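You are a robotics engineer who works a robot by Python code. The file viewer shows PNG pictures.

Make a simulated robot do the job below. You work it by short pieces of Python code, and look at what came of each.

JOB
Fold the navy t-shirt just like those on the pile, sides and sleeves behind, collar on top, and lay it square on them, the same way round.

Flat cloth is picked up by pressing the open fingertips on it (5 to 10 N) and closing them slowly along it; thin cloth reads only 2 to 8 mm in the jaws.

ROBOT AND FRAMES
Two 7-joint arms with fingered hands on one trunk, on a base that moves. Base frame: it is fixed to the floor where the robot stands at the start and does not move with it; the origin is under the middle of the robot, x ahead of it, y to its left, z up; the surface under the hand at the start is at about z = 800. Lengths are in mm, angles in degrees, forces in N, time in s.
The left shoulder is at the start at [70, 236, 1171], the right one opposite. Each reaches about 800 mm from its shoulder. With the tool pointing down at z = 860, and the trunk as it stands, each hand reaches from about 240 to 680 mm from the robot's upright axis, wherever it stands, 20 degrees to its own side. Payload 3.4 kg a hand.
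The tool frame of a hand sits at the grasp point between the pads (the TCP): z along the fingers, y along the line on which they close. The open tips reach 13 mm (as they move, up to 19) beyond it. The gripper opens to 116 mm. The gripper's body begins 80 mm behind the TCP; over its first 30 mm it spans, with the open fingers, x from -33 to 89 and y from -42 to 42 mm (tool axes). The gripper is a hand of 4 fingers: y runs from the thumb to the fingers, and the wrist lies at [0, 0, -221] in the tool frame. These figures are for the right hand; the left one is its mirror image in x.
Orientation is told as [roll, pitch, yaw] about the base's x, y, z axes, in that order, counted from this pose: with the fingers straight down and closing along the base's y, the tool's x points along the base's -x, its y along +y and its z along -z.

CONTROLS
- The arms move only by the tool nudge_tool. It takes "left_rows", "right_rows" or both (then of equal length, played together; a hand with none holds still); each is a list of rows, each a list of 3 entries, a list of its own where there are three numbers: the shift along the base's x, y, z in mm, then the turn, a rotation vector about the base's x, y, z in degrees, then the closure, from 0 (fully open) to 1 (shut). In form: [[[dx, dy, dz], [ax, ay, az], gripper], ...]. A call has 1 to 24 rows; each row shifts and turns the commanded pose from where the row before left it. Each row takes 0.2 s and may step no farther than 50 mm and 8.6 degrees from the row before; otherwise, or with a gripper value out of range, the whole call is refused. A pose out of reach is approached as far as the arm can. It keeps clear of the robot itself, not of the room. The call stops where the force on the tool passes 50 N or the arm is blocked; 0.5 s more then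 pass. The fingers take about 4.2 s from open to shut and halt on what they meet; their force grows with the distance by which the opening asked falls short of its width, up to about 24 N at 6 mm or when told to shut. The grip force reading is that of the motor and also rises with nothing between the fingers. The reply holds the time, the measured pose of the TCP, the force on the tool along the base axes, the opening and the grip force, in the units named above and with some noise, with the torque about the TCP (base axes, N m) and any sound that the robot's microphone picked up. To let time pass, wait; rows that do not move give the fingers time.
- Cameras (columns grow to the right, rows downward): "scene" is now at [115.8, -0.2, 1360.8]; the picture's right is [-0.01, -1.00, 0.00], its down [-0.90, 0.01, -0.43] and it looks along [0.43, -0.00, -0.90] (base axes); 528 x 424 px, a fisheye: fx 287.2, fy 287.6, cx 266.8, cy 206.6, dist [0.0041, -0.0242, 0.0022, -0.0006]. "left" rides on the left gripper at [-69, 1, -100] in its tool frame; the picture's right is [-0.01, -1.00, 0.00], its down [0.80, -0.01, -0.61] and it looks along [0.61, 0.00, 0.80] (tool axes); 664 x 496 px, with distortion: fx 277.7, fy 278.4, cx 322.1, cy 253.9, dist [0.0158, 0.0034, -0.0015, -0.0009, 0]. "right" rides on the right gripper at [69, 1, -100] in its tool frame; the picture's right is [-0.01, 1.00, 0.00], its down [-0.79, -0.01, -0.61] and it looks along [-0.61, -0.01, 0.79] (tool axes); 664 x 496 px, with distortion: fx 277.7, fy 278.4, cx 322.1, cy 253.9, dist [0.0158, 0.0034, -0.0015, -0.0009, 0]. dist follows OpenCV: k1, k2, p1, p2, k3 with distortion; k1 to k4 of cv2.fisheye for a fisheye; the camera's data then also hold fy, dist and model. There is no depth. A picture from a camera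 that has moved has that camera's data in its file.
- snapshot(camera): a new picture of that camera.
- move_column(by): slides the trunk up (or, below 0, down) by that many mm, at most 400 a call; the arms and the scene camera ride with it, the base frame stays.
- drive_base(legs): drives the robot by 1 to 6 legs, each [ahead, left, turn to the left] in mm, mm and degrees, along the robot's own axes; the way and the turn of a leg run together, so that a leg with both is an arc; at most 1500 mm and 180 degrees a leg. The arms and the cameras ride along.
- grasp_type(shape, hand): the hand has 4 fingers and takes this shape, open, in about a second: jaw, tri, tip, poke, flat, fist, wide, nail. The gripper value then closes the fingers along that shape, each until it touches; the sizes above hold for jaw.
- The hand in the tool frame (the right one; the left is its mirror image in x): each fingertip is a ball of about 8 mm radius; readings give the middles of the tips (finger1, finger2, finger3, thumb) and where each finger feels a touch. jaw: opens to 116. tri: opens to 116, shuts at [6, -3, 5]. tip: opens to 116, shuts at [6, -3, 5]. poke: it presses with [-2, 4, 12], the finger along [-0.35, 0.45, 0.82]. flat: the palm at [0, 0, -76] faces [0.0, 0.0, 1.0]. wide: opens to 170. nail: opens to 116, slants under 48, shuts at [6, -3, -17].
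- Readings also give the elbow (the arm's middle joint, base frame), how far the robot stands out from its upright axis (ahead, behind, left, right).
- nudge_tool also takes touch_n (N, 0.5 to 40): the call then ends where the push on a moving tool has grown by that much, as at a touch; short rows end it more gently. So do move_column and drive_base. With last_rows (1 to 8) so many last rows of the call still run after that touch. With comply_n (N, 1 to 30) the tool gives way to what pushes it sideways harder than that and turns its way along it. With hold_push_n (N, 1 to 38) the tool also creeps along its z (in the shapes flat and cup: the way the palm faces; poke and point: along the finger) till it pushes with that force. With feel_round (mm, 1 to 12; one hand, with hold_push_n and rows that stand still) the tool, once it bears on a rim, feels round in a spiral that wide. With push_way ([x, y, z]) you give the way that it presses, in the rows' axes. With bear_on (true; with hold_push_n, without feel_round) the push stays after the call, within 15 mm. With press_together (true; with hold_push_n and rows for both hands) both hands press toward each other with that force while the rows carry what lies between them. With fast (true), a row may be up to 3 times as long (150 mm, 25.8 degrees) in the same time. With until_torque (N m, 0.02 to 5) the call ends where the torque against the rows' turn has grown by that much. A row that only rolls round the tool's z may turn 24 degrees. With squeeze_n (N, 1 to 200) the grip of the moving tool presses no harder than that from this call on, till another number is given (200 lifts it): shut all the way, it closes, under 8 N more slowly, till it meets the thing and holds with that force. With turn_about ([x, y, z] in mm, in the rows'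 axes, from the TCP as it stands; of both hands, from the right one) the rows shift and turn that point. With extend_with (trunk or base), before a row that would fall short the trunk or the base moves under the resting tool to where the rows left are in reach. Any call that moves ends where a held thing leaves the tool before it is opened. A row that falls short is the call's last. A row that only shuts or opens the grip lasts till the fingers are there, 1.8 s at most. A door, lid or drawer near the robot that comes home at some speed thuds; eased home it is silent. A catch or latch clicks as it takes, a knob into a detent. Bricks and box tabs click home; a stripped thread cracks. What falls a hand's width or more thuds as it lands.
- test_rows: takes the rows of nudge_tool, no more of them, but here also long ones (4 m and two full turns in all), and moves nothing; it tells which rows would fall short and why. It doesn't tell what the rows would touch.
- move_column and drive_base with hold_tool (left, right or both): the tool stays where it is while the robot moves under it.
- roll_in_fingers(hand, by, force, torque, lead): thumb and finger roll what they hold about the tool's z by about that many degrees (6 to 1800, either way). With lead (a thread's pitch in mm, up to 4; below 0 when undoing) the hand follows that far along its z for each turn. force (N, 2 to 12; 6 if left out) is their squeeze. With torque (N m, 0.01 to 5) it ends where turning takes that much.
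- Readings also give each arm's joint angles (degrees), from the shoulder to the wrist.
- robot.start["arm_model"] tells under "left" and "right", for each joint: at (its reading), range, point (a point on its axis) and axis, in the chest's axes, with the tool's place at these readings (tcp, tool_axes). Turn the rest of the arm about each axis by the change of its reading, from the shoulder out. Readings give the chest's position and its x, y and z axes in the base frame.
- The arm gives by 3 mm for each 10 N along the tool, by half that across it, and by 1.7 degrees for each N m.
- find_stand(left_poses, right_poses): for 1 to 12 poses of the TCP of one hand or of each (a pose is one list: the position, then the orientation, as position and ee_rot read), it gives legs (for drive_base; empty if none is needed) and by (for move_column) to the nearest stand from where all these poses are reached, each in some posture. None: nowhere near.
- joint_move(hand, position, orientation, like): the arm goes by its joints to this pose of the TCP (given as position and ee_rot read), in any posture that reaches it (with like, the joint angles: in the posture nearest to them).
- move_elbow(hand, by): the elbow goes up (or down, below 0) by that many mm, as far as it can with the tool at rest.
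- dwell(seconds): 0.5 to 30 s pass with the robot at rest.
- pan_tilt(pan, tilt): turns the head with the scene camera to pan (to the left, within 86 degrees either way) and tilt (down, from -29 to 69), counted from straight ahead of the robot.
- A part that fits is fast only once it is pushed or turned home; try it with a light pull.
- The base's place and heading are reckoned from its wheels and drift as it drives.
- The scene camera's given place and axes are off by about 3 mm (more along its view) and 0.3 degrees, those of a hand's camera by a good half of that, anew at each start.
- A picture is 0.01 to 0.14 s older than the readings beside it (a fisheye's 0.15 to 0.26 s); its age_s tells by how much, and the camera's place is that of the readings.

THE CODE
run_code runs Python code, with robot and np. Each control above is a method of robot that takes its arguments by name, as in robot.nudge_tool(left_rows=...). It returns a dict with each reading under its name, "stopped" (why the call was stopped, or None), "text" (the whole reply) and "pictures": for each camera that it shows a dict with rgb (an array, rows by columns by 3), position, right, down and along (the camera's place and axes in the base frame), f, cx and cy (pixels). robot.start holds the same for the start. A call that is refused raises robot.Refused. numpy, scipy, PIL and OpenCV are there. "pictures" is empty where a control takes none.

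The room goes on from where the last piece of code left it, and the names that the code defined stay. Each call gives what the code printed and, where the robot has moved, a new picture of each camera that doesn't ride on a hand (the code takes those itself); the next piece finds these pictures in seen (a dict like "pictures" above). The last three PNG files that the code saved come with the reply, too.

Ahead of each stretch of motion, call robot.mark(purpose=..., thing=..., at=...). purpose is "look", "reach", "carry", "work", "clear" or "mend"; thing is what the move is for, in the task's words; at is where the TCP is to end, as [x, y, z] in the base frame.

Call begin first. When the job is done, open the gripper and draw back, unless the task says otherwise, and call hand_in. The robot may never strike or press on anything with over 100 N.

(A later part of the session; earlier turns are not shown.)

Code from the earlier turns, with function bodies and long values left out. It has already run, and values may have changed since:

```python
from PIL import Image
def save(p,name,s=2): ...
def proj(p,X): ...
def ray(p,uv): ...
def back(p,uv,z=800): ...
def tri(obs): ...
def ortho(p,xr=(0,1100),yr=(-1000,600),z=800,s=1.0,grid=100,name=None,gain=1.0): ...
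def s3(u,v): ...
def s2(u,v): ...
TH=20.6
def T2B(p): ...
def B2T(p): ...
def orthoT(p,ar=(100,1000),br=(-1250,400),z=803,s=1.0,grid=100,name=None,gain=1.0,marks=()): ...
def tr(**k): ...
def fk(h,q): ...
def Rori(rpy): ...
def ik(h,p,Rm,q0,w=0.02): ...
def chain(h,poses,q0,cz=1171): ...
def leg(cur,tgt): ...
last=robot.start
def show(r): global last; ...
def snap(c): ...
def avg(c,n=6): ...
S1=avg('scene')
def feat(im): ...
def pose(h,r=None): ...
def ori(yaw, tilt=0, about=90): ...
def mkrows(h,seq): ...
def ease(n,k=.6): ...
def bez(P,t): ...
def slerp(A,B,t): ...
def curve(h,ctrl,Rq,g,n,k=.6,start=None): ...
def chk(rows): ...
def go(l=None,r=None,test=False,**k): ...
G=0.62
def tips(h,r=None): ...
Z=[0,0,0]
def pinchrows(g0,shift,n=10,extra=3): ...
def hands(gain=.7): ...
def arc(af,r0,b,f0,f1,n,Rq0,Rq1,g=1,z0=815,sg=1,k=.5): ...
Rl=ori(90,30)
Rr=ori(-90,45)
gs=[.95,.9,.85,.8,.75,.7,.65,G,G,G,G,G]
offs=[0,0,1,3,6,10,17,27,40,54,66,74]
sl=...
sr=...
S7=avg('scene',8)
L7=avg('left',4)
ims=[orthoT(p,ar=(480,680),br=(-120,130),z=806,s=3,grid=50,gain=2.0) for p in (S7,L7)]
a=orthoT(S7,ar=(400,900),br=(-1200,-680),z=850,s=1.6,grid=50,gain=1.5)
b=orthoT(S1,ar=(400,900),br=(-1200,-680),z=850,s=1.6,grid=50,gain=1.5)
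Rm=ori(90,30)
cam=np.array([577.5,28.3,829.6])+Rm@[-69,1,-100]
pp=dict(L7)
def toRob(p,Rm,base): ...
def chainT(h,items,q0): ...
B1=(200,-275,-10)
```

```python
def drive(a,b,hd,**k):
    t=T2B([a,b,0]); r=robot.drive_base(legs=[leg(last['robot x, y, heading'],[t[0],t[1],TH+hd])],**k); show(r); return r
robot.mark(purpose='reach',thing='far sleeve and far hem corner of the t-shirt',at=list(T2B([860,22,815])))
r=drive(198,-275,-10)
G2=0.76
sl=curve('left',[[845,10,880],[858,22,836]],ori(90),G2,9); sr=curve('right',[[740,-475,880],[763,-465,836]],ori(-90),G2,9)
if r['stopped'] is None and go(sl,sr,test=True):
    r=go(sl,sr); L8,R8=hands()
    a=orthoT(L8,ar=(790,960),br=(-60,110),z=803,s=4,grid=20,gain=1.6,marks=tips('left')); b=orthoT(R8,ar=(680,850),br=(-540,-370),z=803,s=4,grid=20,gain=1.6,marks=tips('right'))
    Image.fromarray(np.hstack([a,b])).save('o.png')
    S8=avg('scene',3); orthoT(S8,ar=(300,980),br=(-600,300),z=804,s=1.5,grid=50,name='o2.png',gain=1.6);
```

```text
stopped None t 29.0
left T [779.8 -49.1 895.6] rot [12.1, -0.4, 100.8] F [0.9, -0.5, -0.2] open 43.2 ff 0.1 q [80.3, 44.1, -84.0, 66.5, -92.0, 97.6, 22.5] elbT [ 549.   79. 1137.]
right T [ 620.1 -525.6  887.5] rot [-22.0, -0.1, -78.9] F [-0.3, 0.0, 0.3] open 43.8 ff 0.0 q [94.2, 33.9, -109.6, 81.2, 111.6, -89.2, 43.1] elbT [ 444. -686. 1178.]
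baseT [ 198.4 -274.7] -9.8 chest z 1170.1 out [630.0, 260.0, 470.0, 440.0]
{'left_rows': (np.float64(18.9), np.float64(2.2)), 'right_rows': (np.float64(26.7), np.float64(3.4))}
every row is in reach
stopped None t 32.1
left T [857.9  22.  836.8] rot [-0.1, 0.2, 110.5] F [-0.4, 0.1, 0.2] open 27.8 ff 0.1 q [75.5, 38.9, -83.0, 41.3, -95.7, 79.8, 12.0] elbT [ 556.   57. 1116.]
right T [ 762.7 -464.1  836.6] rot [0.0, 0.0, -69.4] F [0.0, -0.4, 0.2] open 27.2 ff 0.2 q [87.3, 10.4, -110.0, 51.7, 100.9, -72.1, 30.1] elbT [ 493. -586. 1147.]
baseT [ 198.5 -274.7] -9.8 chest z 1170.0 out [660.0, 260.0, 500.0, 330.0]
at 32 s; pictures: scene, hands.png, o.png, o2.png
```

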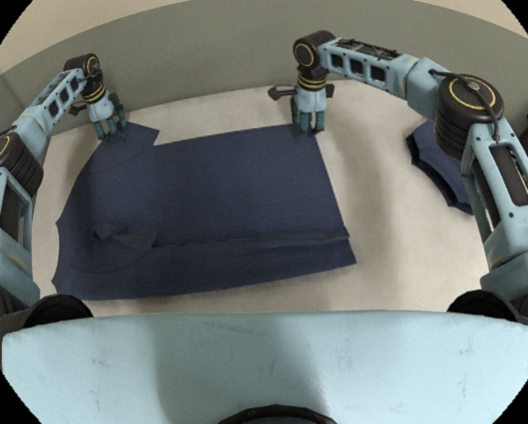

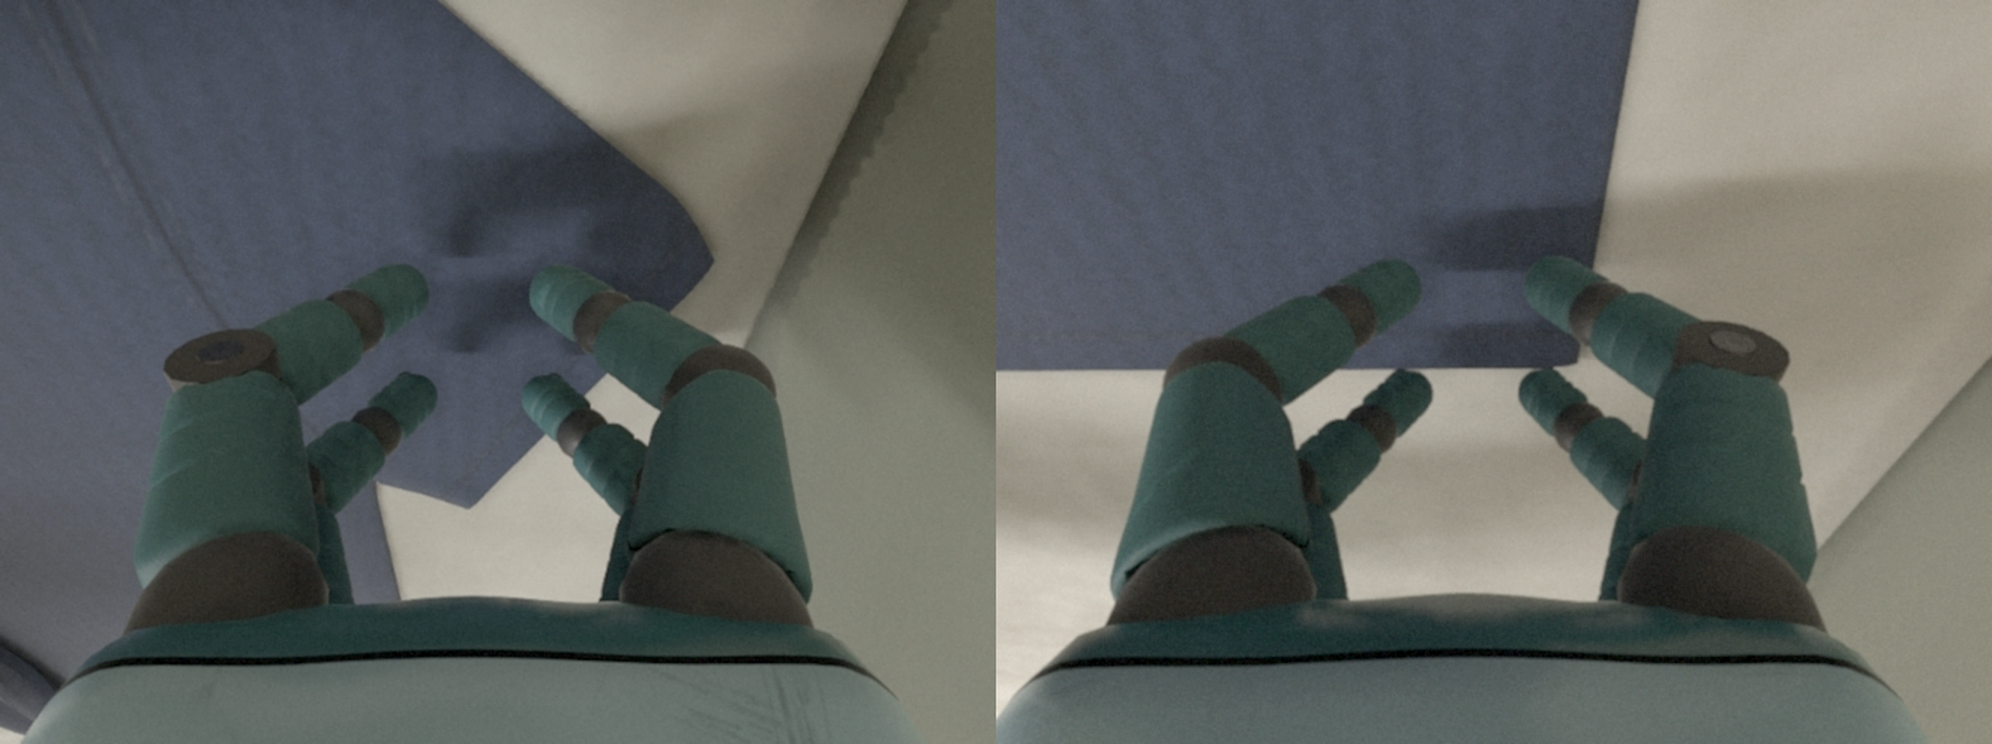

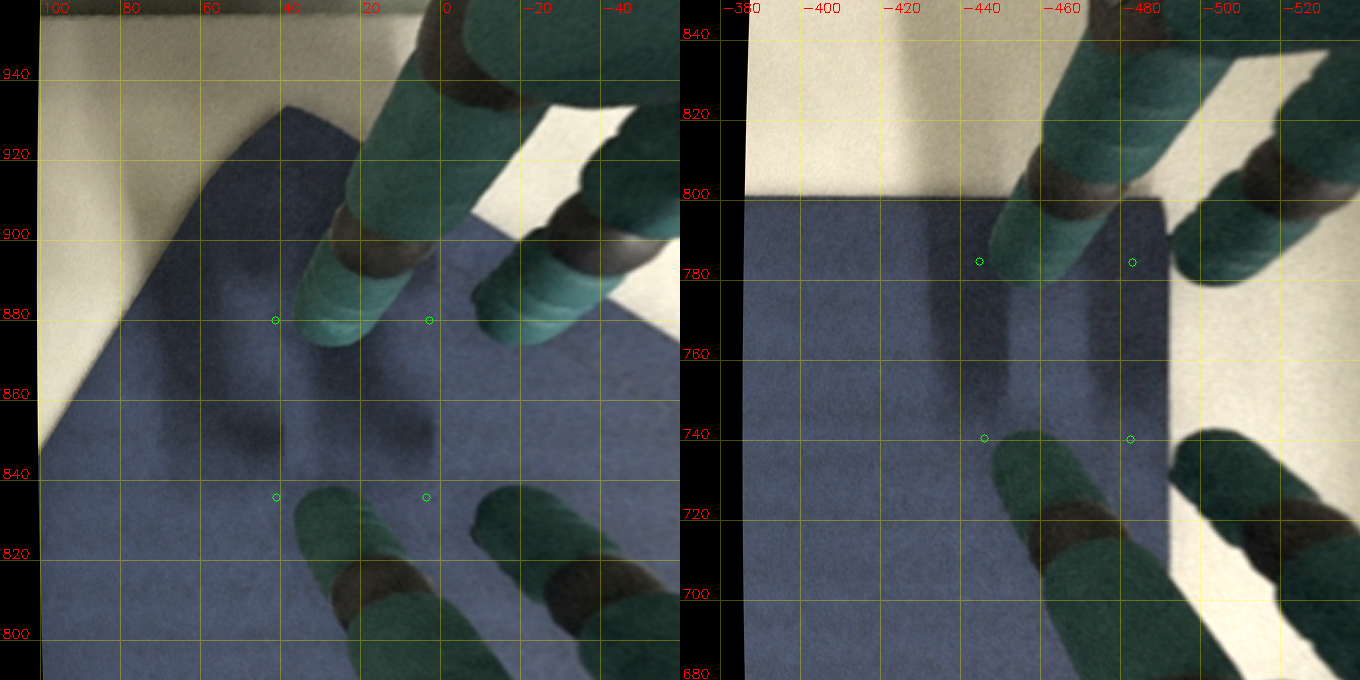

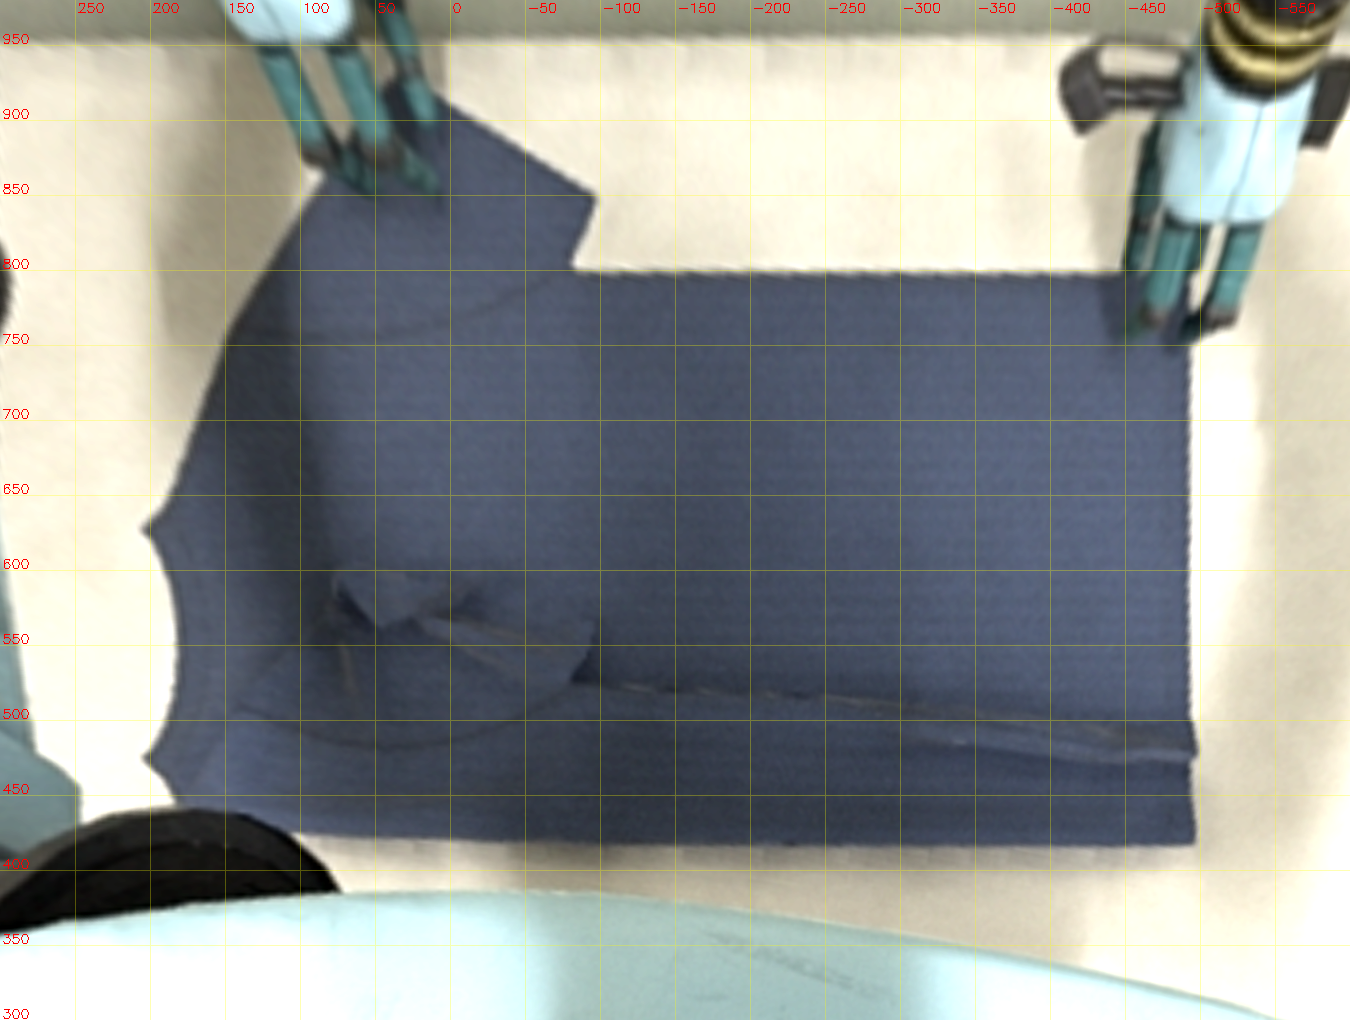

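```python
sl=curve('left',[[868,25,820]],ori(90),G2,3); sr=curve('right',[[773,-465,820]],ori(-90),G2,3)
def touches(r): print([l for l in r['text'].split('\n') if 'touch' in l or 'feel' in l])
if go(sl+[([868,25,810],ori(90),G2)],sr+[([773,-465,810],ori(-90),G2)],test=True):
    r=go(sl,sr)
    rows=[[Z,Z,G2]]*5
    r=robot.nudge_tool(left_rows=rows,right_rows=rows,hold_push_n=7); show(r)
    if r['left_force'][2]>4 and r['right_force'][2]>4:
        robot.mark(purpose='work',thing='pinch the far side of the t-shirt',at=list(T2B([852,25,815])))
        r=robot.nudge_tool(left_rows=pinchrows(G2,[-15,0,0],7),right_rows=pinchrows(G2,[-15,0,0],7),hold_push_n=7); show(r)
    hands(); S9=avg('scene',3); orthoT(S9,ar=(300,980),br=(-600,300),z=804,s=1.5,grid=50,name='o2.png',gain=1.6);
```

```text
{'left_rows': (np.float64(10.0), np.float64(0.1)), 'right_rows': (np.float64(10.0), np.float64(0.0))}
every row is in reach
stopped None t 34.0
left T [868.4  25.  819.5] rot [-0.1, -0.2, 110.6] F [-0.2, -0.2, 0.1] open 27.8 ff 0.0 q [74.8, 31.6, -82.9, 27.5, -95.4, 77.8, 5.6] elbT [ 566.   24. 1109.]
right T [ 773.  -466.2  820.3] rot [0.0, 0.0, -69.4] F [0.0, -0.1, 0.0] open 27.2 ff 0.1 q [84.1, 6.6, -109.4, 43.2, 100.8, -71.8, 25.9] elbT [ 496. -569. 1132.]
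baseT [ 198.5 -274.7] -9.8 chest z 1170.0 out [670.0, 260.0, 500.0, 310.0]
stopped None t 35.5
left T [867.6  25.  815.7] rot [-0.3, -0.2, 110.6] F [1.0, -0.5, 7.0] open 28.2 ff 0.2 q [74.4, 30.5, -82.8, 25.6, -95.3, 77.2, 4.7] elbT [ 567.   20. 1106.]
right T [ 772.2 -466.3  815. ] rot [0.1, 0.0, -69.4] F [0.2, 0.6, 6.3] open 28.2 ff 0.0 q [83.1, 5.9, -109.3, 41.5, 100.6, -71.5, 25.2] elbT [ 495. -564. 1128.]
baseT [ 198.5 -274.7] -9.8 chest z 1170.1 out [670.0, 260.0, 500.0, 310.0]
stopped None t 37.8
left T [851.4  24.1 813.1] rot [-0.3, -0.1, 110.6] F [1.6, 0.2, 7.6] open 14.1 ff 24.2 q [72.9, 38.8, -83.3, 41.2, -95.9, 76.9, 12.1] elbT [ 552.   57. 1105.]
right T [ 757.  -466.5  811.9] rot [0.2, 0.0, -69.4] F [1.9, 1.5, 7.5] open 16.6 ff 24.1 q [84.2, 10.5, -109.9, 51.0, 98.9, -69.9, 30.1] elbT [ 491. -586. 1133.]
baseT [ 198.5 -274.7] -9.8 chest z 1170.1 out [650.0, 260.0, 500.0, 330.0]
at 38 s; pictures: scene, hands.png, o2.png
```

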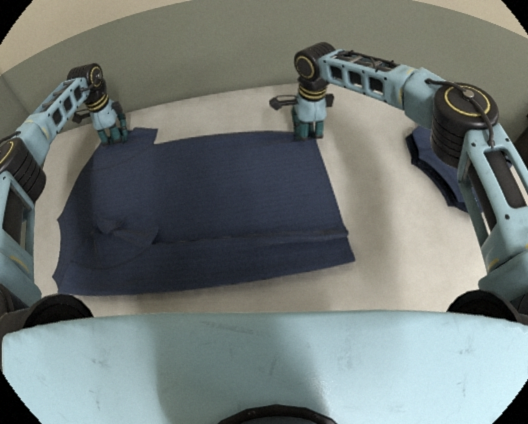

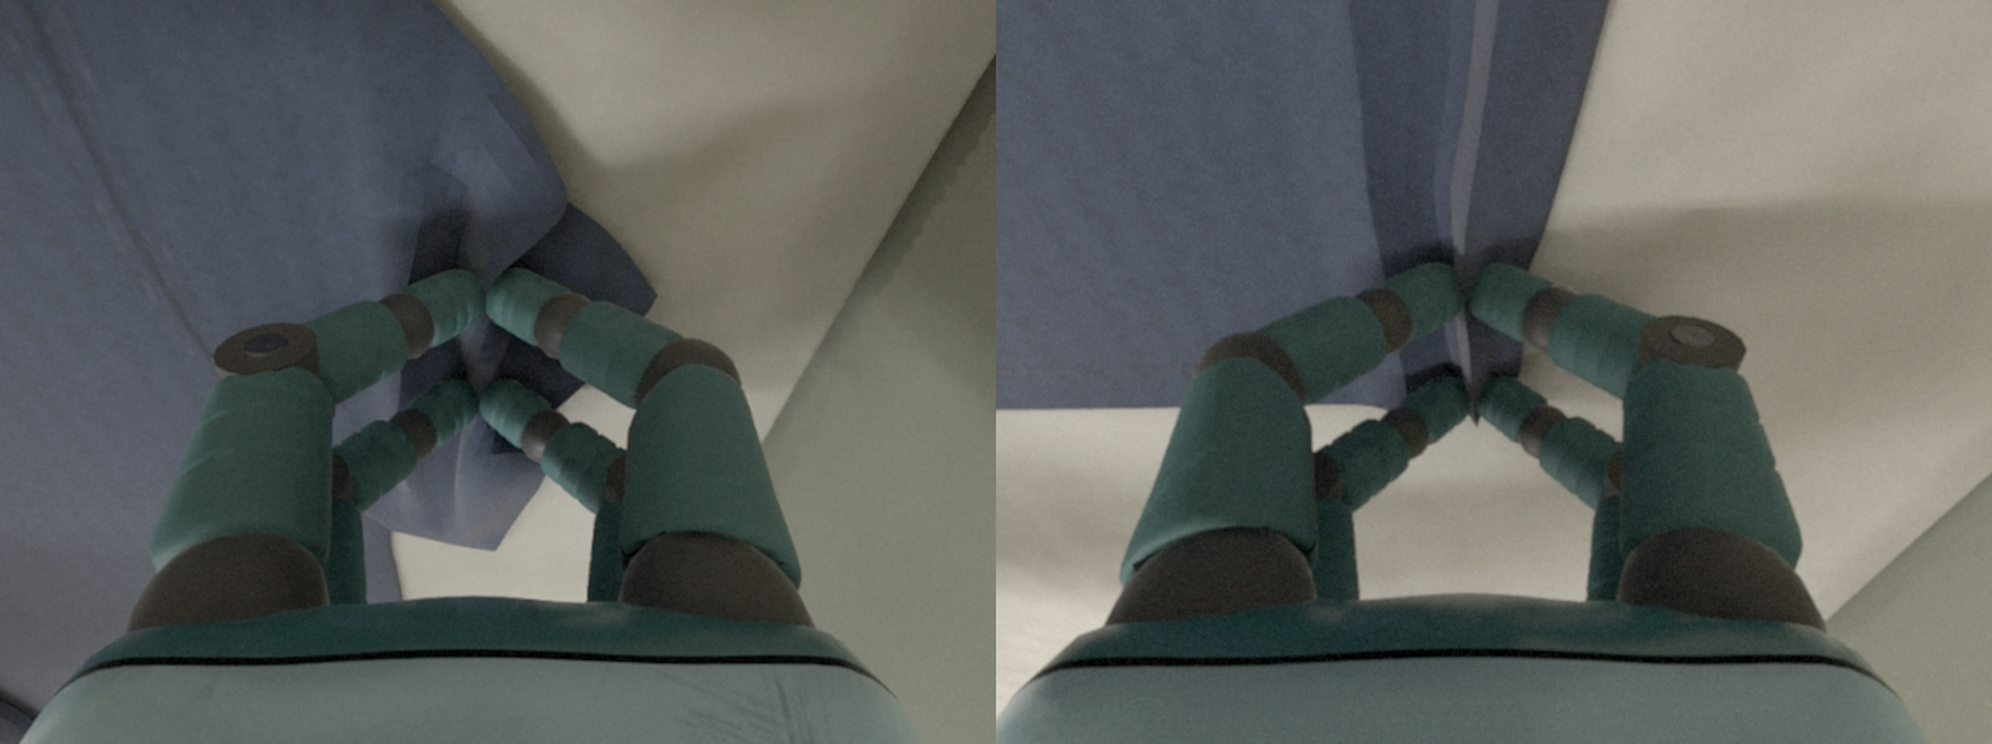

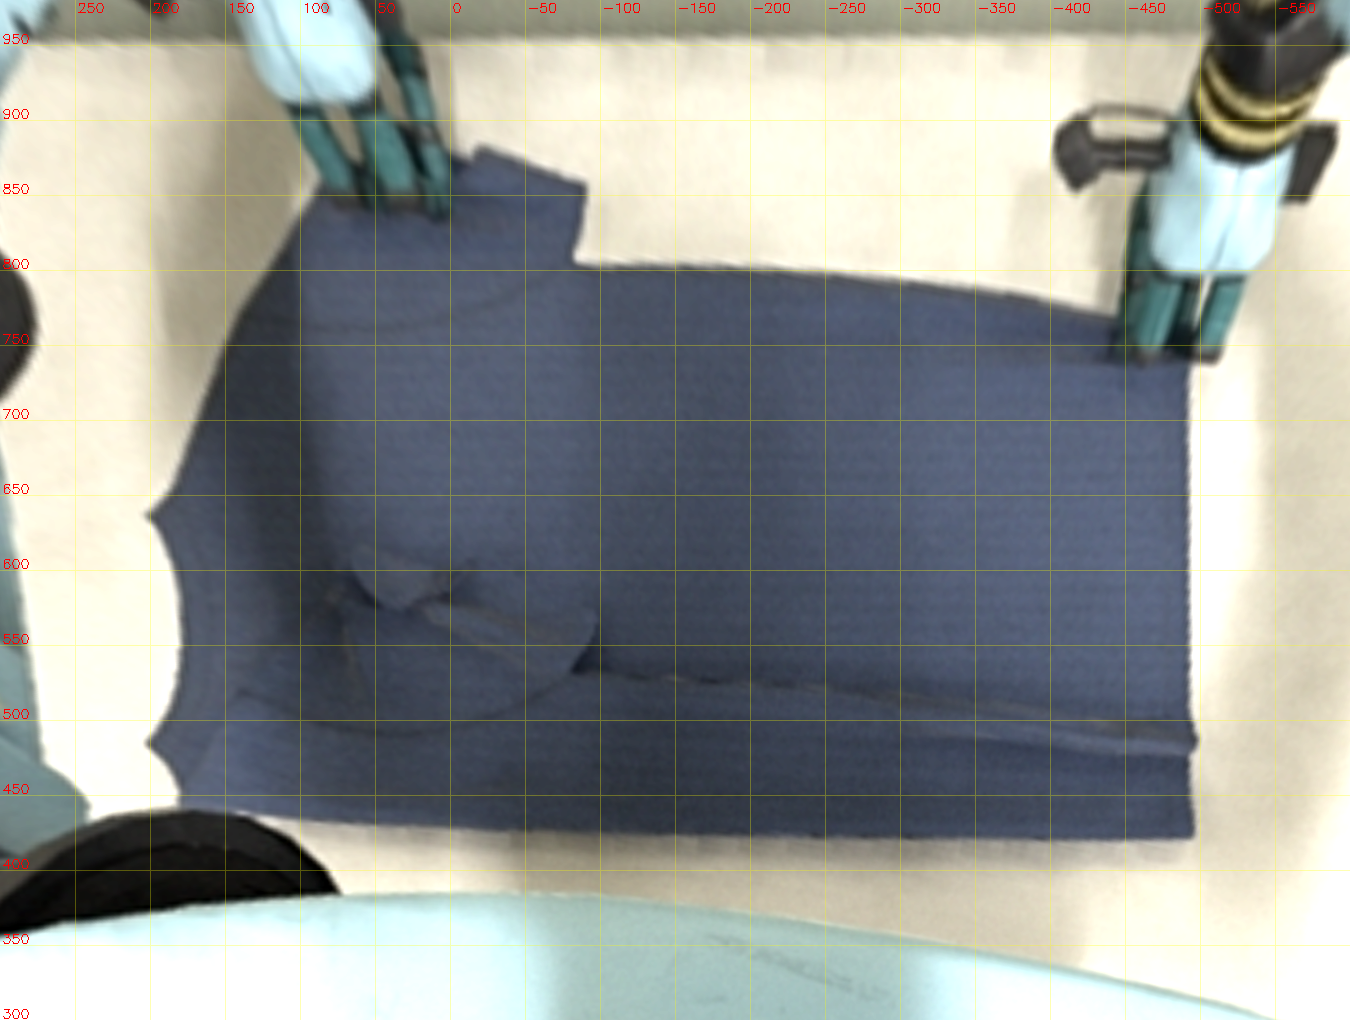

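```python
B2=(155,-300,16); cz=1170
q=chainT('left',[([720,28,965],ori(90),(198,-275,-10),cz),([720,28,965],ori(90),B2,cz),([600,30,930],ori(90,-15),B2,cz),([549,32,835],ori(90,-30),B2,cz),([520,30,900],ori(90,-10),B2,cz),
  ([470,-200,920],ori(135),B2,cz),([450,-468,820],ori(180),B2,cz),([450,-480,1000],ori(180),B2,cz),([450,-400,1100],ori(180),B2,cz),([450,-250,1030],ori(180),B2,cz),([450,-110,840],ori(180),B2,cz),([450,-400,825],ori(180),B2,cz)],last['left_joint angles'])
q=chainT('right',[([700,-466,875],ori(-90),(198,-275,-10),cz),([700,-466,875],ori(-90),B2,cz),([611,-466,828],ori(-90,-45),B2,cz),([580,-466,880],ori(-90,-20),B2,cz),
  ([665,-468,820],ori(0),B2,cz),([665,-480,1000],ori(0),B2,cz),([665,-400,1100],ori(0),B2,cz),([665,-250,1030],ori(0),B2,cz),([665,-110,840],ori(0),B2,cz),([665,-400,825],ori(0),B2,cz)],last['right_joint angles'])
```

```text
l [720  28 965] (198, -275, -10) 1170 [ 81  73 -77  98 -92  95  35] err 0.0 d 421 elb [ 455  177 1161]
l [720  28 965] (155, -300, 16) 1170 [ 89  10 -82  34 -97  94   8] err 0.1 d 569 elb [ 416   40 1171]
l [600  30 930] (155, -300, 16) 1170 [  79   52  -81  106 -106   80   37] err 0.0 d 395 elb [ 283  189 1138]
l [549  32 835] (155, -300, 16) 1170 [  62   67  -88  123 -136   56   53] err 0.0 d 327 elb [ 205  210 1109]
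l [520  30 900] (155, -300, 16) 1170 [  73   63  -81  120 -106   81   42] err 0.0 d 339 elb [ 234  207 1131]
l [ 470 -200  920] (155, -300, 16) 1170 [  75   22  -82  118 -102   98  123] err 0.0 d 346 elb [ 382   90 1104]
l [ 450 -468  820] (155, -300, 16) 1170 [  49  -21  -88   80 -131   91  170] err 34.2 d 480 elb [ 370 -123 1010]
l [ 450 -480 1000] (155, -300, 16) 1170 [117 -21 -97  84 -59  67 170] err 50.6 d 467 elb [ 402 -113 1280]
l [ 450 -400 1100] (155, -300, 16) 1170 [129 -17 -90  81 -51  85 170] err 0.0 d 478 elb [ 375 -105 1330]
l [ 450 -250 1030] (155, -300, 16) 1170 [ 124   12 -101  114  -60   74  169] err 0.0 d 361 elb [ 369   36 1321]
l [ 450 -110  840] (155, -300, 16) 1170 [ 110   29 -131  125  -93   55  165] err 0.0 d 317 elb [ 358  121 1237]
l [ 450 -400  825] (155, -300, 16) 1170 [  50  -18  -86   83 -130  100  170] err 0.0 d 470 elb [ 376 -106 1012]
r [ 700 -466  875] (198, -275, -10) 1170 [  94   23 -110   79   98  -73   44] err 0.0 d 483 elb [ 470 -647 1181]
r [ 700 -466  875] (155, -300, 16) 1170 [  99   60 -115   98   92  -73   53] err 0.0 d 421 elb [ 501 -680 1184]
r [ 611 -466  828] (155, -300, 16) 1170 [  78   75 -126  140    1  -74  110] err 0.0 d 253 elb [ 443 -731 1134]
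r [ 580 -466  880] (155, -300, 16) 1170 [  84   82 -104  142   54  -75   82] err 6.0 d 244 elb [ 422 -747 1156]
r [ 665 -468  820] (155, -300, 16) 1170 [  81   64 -102  104   81  -71  -32] err 0.0 d 401 elb [ 488 -694 1142]
r [ 665 -480 1000] (155, -300, 16) 1170 [ 98  70 -91 109  95 -96 -35] err 0.0 d 382 elb [ 470 -712 1188]
r [ 665 -400 1100] (155, -300, 16) 1170 [ 108   52  -86   98  104 -106  -25] err 0.0 d 421 elb [ 515 -650 1230]
r [ 665 -250 1030] (155, -300, 16) 1170 [100  27 -90  85  99 -96 -15] err 0.0 d 464 elb [ 557 -533 1217]
r [ 665 -110  840] (155, -300, 16) 1170 [ 81  -8 -99  42  90 -78 -23] err 0.0 d 559 elb [ 522 -372 1124]
r [ 665 -400  825] (155, -300, 16) 1170 [  84   53 -104  101   82  -72  -24] err 0.0 d 412 elb [ 521 -651 1143]
at 38 s; pictures: none, as the robot has not moved
```

```python
for B2 in [(150,-400,10),(160,-420,14)]:
  q=chainT('left',[([720,28,965],ori(90),(198,-275,-10),cz),([640,30,945],ori(90),B2,cz),([549,32,835],ori(90,-30),B2,cz),([520,30,900],ori(90,-10),B2,cz),
  ([470,-200,920],ori(135),B2,cz),([450,-468,820],ori(180),B2,cz),([450,-480,1000],ori(180),B2,cz),([450,-450,1110],ori(180),B2,cz),([450,-300,1030],ori(180),B2,cz),([450,-170,840],ori(180),B2,cz),([450,-465,825],ori(180),B2,cz)],last['left_joint angles'])
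  q=chainT('right',[([700,-466,875],ori(-90),(198,-275,-10),cz),([700,-466,875],ori(-90),B2,cz),([611,-466,828],ori(-90,-45),B2,cz),([590,-466,880],ori(-90,-20),B2,cz),
  ([665,-468,820],ori(0),B2,cz),([665,-480,1000],ori(0),B2,cz),([665,-450,1110],ori(0),B2,cz),([665,-300,1030],ori(0),B2,cz),([665,-170,840],ori(0),B2,cz),([665,-465,825],ori(0),B2,cz)],last['right_joint angles'])
```

```text
l [720  28 965] (198, -275, -10) 1170 [ 81  73 -77  98 -92  95  35] err 0.0 d 421 elb [ 455  177 1161]
l [640  30 945] (150, -400, 10) 1170 [ 83  50 -80  73 -96  93  12] err 0.0 d 498 elb [ 338   67 1152]
l [549  32 835] (150, -400, 10) 1170 [  66   86  -93  117 -122   41   35] err 0.0 d 352 elb [ 173  119 1150]
l [520  30 900] (150, -400, 10) 1170 [ 76  83 -85 115 -99  74  23] err 0.0 d 360 elb [ 193  119 1158]
l [ 470 -200  920] (150, -400, 10) 1170 [ 80  52 -86 130 -97  91 113] err 0.0 d 297 elb [ 331   71 1139]
l [ 450 -468  820] (150, -400, 10) 1170 [  45   -6  -80   95 -135  105  170] err 0.0 d 434 elb [ 378 -177  983]
l [ 450 -480 1000] (150, -400, 10) 1170 [  71  -13  -69   91 -106  113  170] err 37.8 d 445 elb [ 440 -199 1098]
l [ 450 -450 1110] (150, -400, 10) 1170 [134  -1 -96  95 -46  81 170] err 0.0 d 432 elb [ 377 -155 1360]
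l [ 450 -300 1030] (150, -400, 10) 1170 [ 132   27 -110  125  -58   71  166] err 0.0 d 318 elb [ 355  -22 1334]
l [ 450 -170  840] (150, -400, 10) 1170 [ 116   43 -141  131  -96   54  161] err 0.0 d 293 elb [ 344   51 1243]
l [ 450 -465  825] (150, -400, 10) 1170 [ 113  -21 -128   94  -57   44  170] err 17.6 d 436 elb [ 429 -232 1252]
r [ 700 -466  875] (198, -275, -10) 1170 [  94   23 -110   79   98  -73   44] err 0.0 d 483 elb [ 470 -647 1181]
r [ 700 -466  875] (150, -400, 10) 1170 [  96   32 -112   82   98  -72   58] err 0.0 d 472 elb [ 523 -698 1185]
r [ 611 -466  828] (150, -400, 10) 1170 [  80   40 -121  127   17  -84  117] err 0.0 d 310 elb [ 504 -735 1118]
r [ 590 -466  880] (150, -400, 10) 1170 [  88   47 -105  127   59  -79   96] err 0.0 d 309 elb [ 495 -762 1157]
r [ 665 -468  820] (150, -400, 10) 1170 [  81   36 -101   89   83  -74  -26] err 0.0 d 452 elb [ 514 -718 1129]
r [ 665 -480 1000] (150, -400, 10) 1170 [ 98  41 -91  95  96 -94 -26] err 0.0 d 432 elb [ 506 -739 1200]
r [ 665 -450 1110] (150, -400, 10) 1170 [ 107   32  -86   84  104 -105  -26] err 0.0 d 468 elb [ 512 -700 1247]
r [ 665 -300 1030] (150, -400, 10) 1170 [100   5 -90  63  99 -95 -22] err 0.0 d 523 elb [ 526 -569 1219]
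r [ 665 -170  840] (150, -400, 10) 1170 [ 76 -21 -90  30  79 -75 -28] err 29.7 d 572 elb [ 473 -456 1113]
r [ 665 -465  825] (150, -400, 10) 1170 [ 76  37 -94  89  79 -78 -26] err 0.0 d 451 elb [ 510 -719 1113]
l [720  28 965] (198, -275, -10) 1170 [ 81  73 -77  98 -92  95  35] err 0.0 d 421 elb [ 455  177 1161]
l [640  30 945] (160, -420, 14) 1170 [ 84  45 -81  68 -96  93   8] err 0.0 d 512 elb [ 336   45 1153]
l [549  32 835] (160, -420, 14) 1170 [  66   82  -91  113 -118   41   28] err 0.0 d 367 elb [ 165   99 1143]
l [520  30 900] (160, -420, 14) 1170 [ 77  78 -85 111 -99  74  19] err 0.0 d 375 elb [ 187  100 1154]
l [ 470 -200  920] (160, -420, 14) 1170 [ 80  51 -86 129 -97  91 109] err 0.0 d 302 elb [ 311   60 1138]
l [ 450 -468  820] (160, -420, 14) 1170 [  47   -5  -83   97 -132  104  170] err 0.0 d 425 elb [ 377 -177  988]
l [ 450 -480 1000] (160, -420, 14) 1170 [  71  -13  -70   95 -105  113  170] err 35.2 d 433 elb [ 435 -198 1097]
l [ 450 -450 1110] (160, -420, 14) 1170 [132   0 -93  97 -48  83 170] err 0.0 d 424 elb [ 376 -155 1352]
l [ 450 -300 1030] (160, -420, 14) 1170 [ 127   28 -106  125  -61   75  164] err 0.0 d 317 elb [ 345  -22 1319]
l [ 450 -170  840] (160, -420, 14) 1170 [ 111   46 -136  129  -97   58  156] err 0.0 d 300 elb [ 319   51 1226]
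l [ 450 -465  825] (160, -420, 14) 1170 [  47   -5  -82   98 -132  105  170] err 0.0 d 422 elb [ 377 -175  989]
r [ 700 -466  875] (198, -275, -10) 1170 [  94   23 -110   79   98  -73   44] err 0.0 d 483 elb [ 470 -647 1181]
r [ 700 -466  875] (160, -420, 14) 1170 [  97   37 -113   89   96  -72   64] err 0.0 d 453 elb [ 547 -713 1188]
r [ 611 -466  828] (160, -420, 14) 1170 [  82   38 -123  129   18  -88  123] err 0.0 d 301 elb [ 540 -724 1122]
r [ 590 -466  880] (160, -420, 14) 1170 [  90   48 -107  130   58  -81  102] err 0.0 d 295 elb [ 528 -762 1161]
r [ 665 -468  820] (160, -420, 14) 1170 [  83   40 -103   95   83  -73  -20] err 0.0 d 434 elb [ 540 -730 1135]
r [ 665 -480 1000] (160, -420, 14) 1170 [ 99  46 -93 101  97 -93 -21] err 0.0 d 413 elb [ 530 -753 1204]
r [ 665 -450 1110] (160, -420, 14) 1170 [ 109   36  -87   89  106 -104  -21] err 0.0 d 451 elb [ 536 -714 1250]
r [ 665 -300 1030] (160, -420, 14) 1170 [101   9 -92  68 100 -94 -17] err 0.0 d 511 elb [ 550 -581 1223]
r [ 665 -170  840] (160, -420, 14) 1170 [ 77 -21 -90  27  80 -76 -27] err 23.4 d 574 elb [ 486 -454 1114]
r [ 665 -465  825] (160, -420, 14) 1170 [ 76  41 -94  95  78 -78 -20] err 0.0 d 433 elb [ 535 -732 1115]
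at 38 s; pictures: none, as the robot has not moved
```

```python
sl=arc(697,152,24,0,135,16,ori(90),ori(90),sg=-1); sr=arc(692,64,-466,0,125,16,ori(-90),ori(-90,-12),sg=-1)
for i,s in enumerate(sl): s[0][1]=24+7*(i+1)/16
B2=(160,-460,30)
q=chainT('left',[(sl[-1][0],ori(90),(198,-275,-10),cz),(sl[-1][0],ori(90),(170,-370,10),cz),(sl[-1][0],ori(90),B2,cz),([549,32,835],ori(90,-35),B2,cz),([500,30,880],ori(90,-20),B2,cz),
  ([470,-200,920],ori(135),B2,cz),([460,-468,820],ori(175),B2,cz),([460,-480,1000],ori(175),B2,cz),([460,-480,1110],ori(175),B2,cz),([460,-300,1030],ori(175),B2,cz),([460,-190,840],ori(175),B2,cz),([460,-485,825],ori(175),B2,cz)],last['left_joint angles'])
q=chainT('right',[(sr[-1][0],sr[-1][1],(198,-275,-10),cz),(sr[-1][0],sr[-1][1],B2,cz),([611,-466,828],ori(-90,-40),B2,cz),([590,-466,880],ori(-90,-20),B2,cz),
  ([655,-468,820],ori(0),B2,cz),([655,-480,1000],ori(0),B2,cz),([655,-480,1110],ori(0),B2,cz),([655,-300,1030],ori(0),B2,cz),([655,-190,840],ori(0),B2,cz),([655,-485,825],ori(0),B2,cz)],last['right_joint angles'])
if go(sl,sr,test=True):
    robot.mark(purpose='work',thing='fold the far side and sleeve of the t-shirt over',at=list(T2B([549,32,835])))
    r=go(sl,sr); hands()
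    S10=avg('scene',3); orthoT(S10,ar=(300,980),br=(-600,300),z=804,s=1.5,grid=50,name='o2.png',gain=1.6);
```

```text
l [590  31 922] (198, -275, -10) 1170 [ 75  97 -82 130 -93  84  43] err 0.0 d 296 elb [ 350  217 1176]
l [590  31 922] (170, -370, 10) 1170 [ 80  64 -82  98 -94  89  24] err 0.0 d 422 elb [ 301  129 1149]
l [590  31 922] (160, -460, 30) 1170 [ 85  23 -84  49 -96  90  -4] err 0.0 d 549 elb [ 289  -19 1149]
l [549  32 835] (160, -460, 30) 1170 [  63   58  -82   94 -112   41   11] err 0.0 d 435 elb [ 128   43 1097]
l [500  30 880] (160, -460, 30) 1170 [  71   61  -81  100 -104   64   10] err 0.0 d 416 elb [ 122   50 1124]
l [ 470 -200  920] (160, -460, 30) 1170 [ 80  33 -85 113 -98  93  94] err 0.0 d 369 elb [ 248    9 1129]
l [ 460 -468  820] (160, -460, 30) 1170 [  62  -13  -94   89 -117   92  158] err 0.0 d 453 elb [ 345 -186 1046]
l [ 460 -480 1000] (160, -460, 30) 1170 [  76  -21  -74   91 -104  111  163] err 0.0 d 444 elb [ 372 -207 1118]
l [ 460 -480 1110] (160, -460, 30) 1170 [101 -21 -68  83 -82 109 163] err 0.0 d 470 elb [ 371 -207 1227]
l [ 460 -300 1030] (160, -460, 30) 1170 [ 86  15 -73 111 -87 107 151] err 0.0 d 375 elb [ 315  -47 1163]
l [ 460 -190  840] (160, -460, 30) 1170 [  71   35  -89  111 -108   86  131] err 0.0 d 375 elb [ 231    9 1092]
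l [ 460 -485  825] (160, -460, 30) 1170 [  63  -17  -95   86 -116   91  159] err 0.0 d 461 elb [ 351 -200 1054]
r [ 655 -466  867] (198, -275, -10) 1170 [  95   36 -111  105   78  -66   63] err 0.0 d 397 elb [ 436 -697 1180]
r [ 655 -466  867] (160, -460, 30) 1170 [  97   63 -114  123   70  -74   94] err 0.0 d 328 elb [ 583 -755 1176]
r [ 611 -466  828] (160, -460, 30) 1170 [  82   51 -124  136   23  -92  130] err 0.0 d 271 elb [ 599 -708 1129]
r [ 590 -466  880] (160, -460, 30) 1170 [  92   62 -111  140   56  -84  112] err 0.0 d 254 elb [ 585 -752 1165]
r [ 655 -468  820] (160, -460, 30) 1170 [  87   60 -110  110   80  -69   -8] err 0.0 d 378 elb [ 588 -744 1153]
r [ 655 -480 1000] (160, -460, 30) 1170 [105  67 -98 116  98 -93 -11] err 0.0 d 354 elb [ 572 -773 1202]
r [ 655 -480 1110] (160, -460, 30) 1170 [ 116   62  -91  108  109 -106  -11] err 0.0 d 385 elb [ 573 -758 1236]
r [ 655 -300 1030] (160, -460, 30) 1170 [104  29 -95  85 102 -93  -4] err 0.0 d 464 elb [ 606 -600 1230]
r [ 655 -190  840] (160, -460, 30) 1170 [  83    0 -103   47   94  -76  -13] err 0.0 d 552 elb [ 560 -471 1132]
r [ 655 -485  825] (160, -460, 30) 1170 [  87   64 -109  112   80  -70  -10] err 0.0 d 369 elb [ 580 -760 1153]
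{'left_rows': (np.float64(27.9), np.float64(0.3)), 'right_rows': (np.float64(10.9), np.float64(0.9))}
every row is in reach
stopped None t 42.4
left T [589.9  31.  919.6] rot [0.3, -0.2, 110.5] F [0.1, -0.4, 0.1] open 13.4 ff 24.0 q [74.3, 97.0, -80.7, 131.1, -92.7, 84.2, 44.2] elbT [ 352.  220. 1175.]
right T [ 654.3 -465.8  864.8] rot [11.9, 0.1, -69.4] F [-0.1, 0.3, 0.1] open 16.0 ff 24.0 q [99.3, 35.6, -116.2, 106.6, 80.0, -62.2, 64.0] elbT [ 437. -693. 1195.]
baseT [ 198.5 -274.7] -9.8 chest z 1169.1 out [530.0, 260.0, 580.0, 440.0]
at 42 s; pictures: scene, hands.png, o2.png
```

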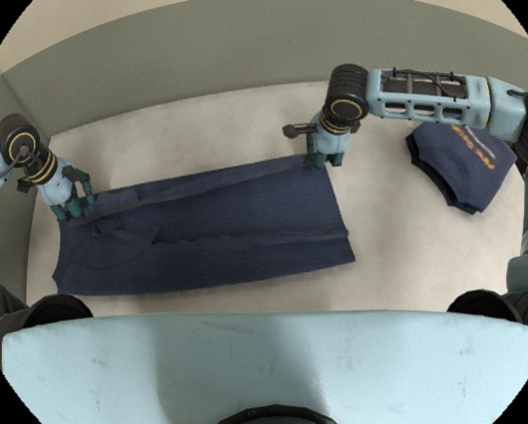

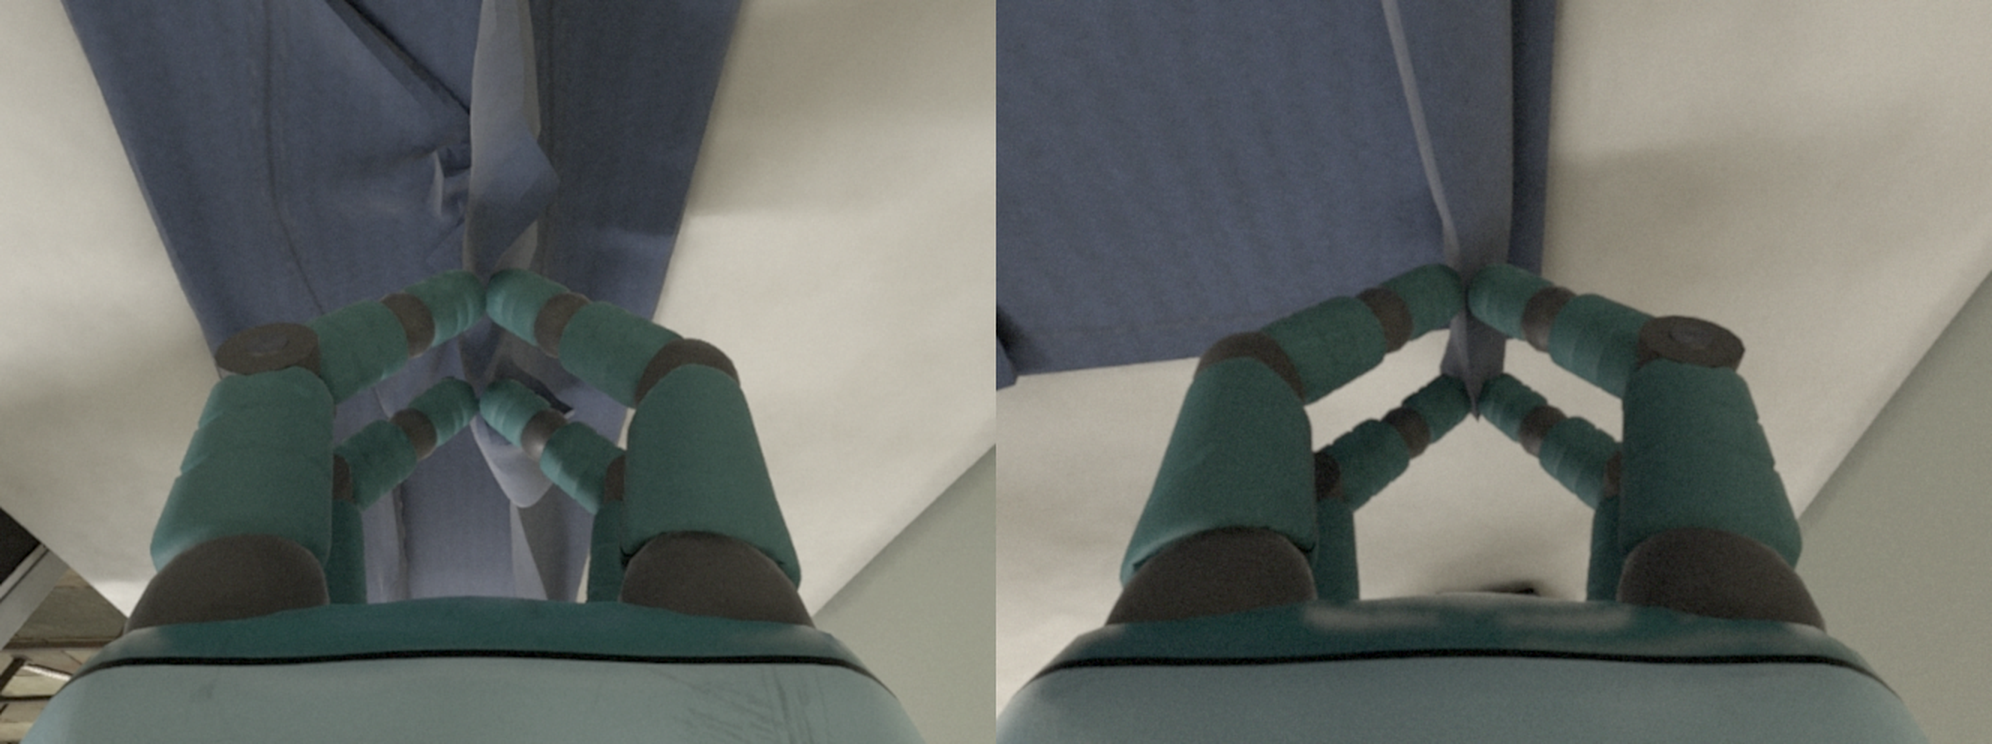

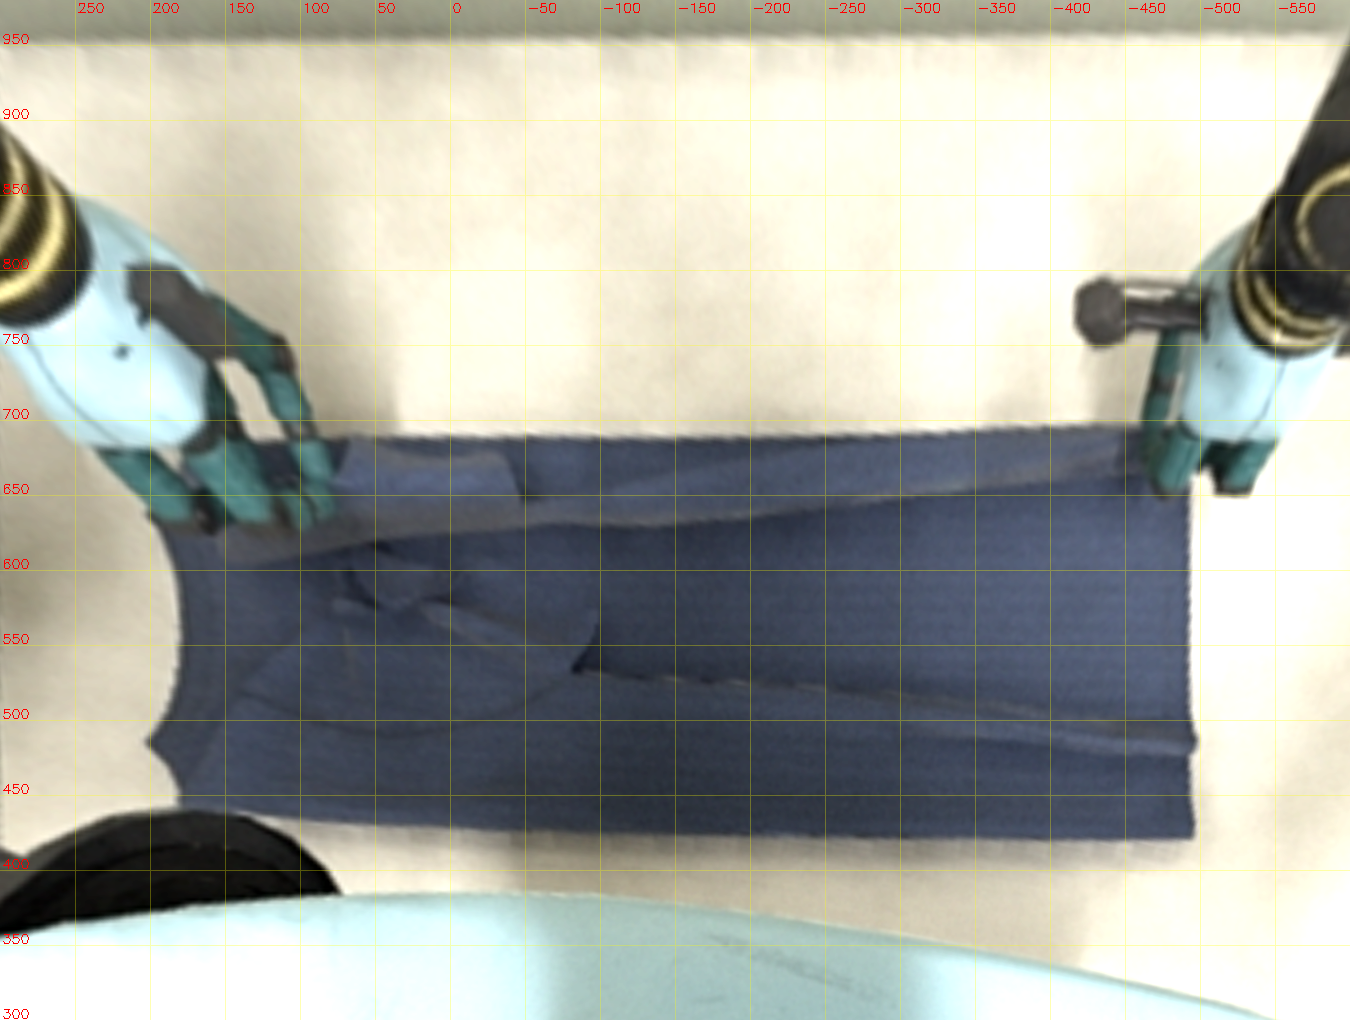

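```python
sl=curve('left',[[568,32,890],[566,33,832]],ori(90,-14),1,8); sr=curve('right',[[622,-466,855],[615,-466,826]],ori(-90,-45),1,8)
if go(sl,sr,test=True):
    r=go(sl,sr); hands()
    S10=avg('scene',3); orthoT(S10,ar=(300,980),br=(-600,300),z=806,s=1.5,grid=50,name='o2.png',gain=1.6);
```

```text
{'left_rows': (np.float64(15.1), np.float64(2.3)), 'right_rows': (np.float64(9.0), np.float64(5.3))}
every row is in reach
stopped None t 45.4
left T [567.3  34.1 832. ] rot [-14.1, 0.4, 110.6] F [-0.9, -0.3, 1.7] open 12.8 ff 23.7 q [66.7, 105.2, -99.2, 140.1, -124.2, 56.4, 55.2] elbT [ 313.  223. 1183.]
right T [ 615.5 -465.7  825.2] rot [44.8, 0.0, -69.6] F [-0.2, -0.7, -0.8] open 14.7 ff 24.0 q [85.7, 43.9, -127.1, 129.1, 9.9, -66.9, 106.7] elbT [ 407. -723. 1137.]
baseT [ 198.5 -274.7] -9.8 chest z 1169.9 out [460.0, 260.0, 570.0, 480.0]
at 45 s; pictures: scene, hands.png, o2.png
```

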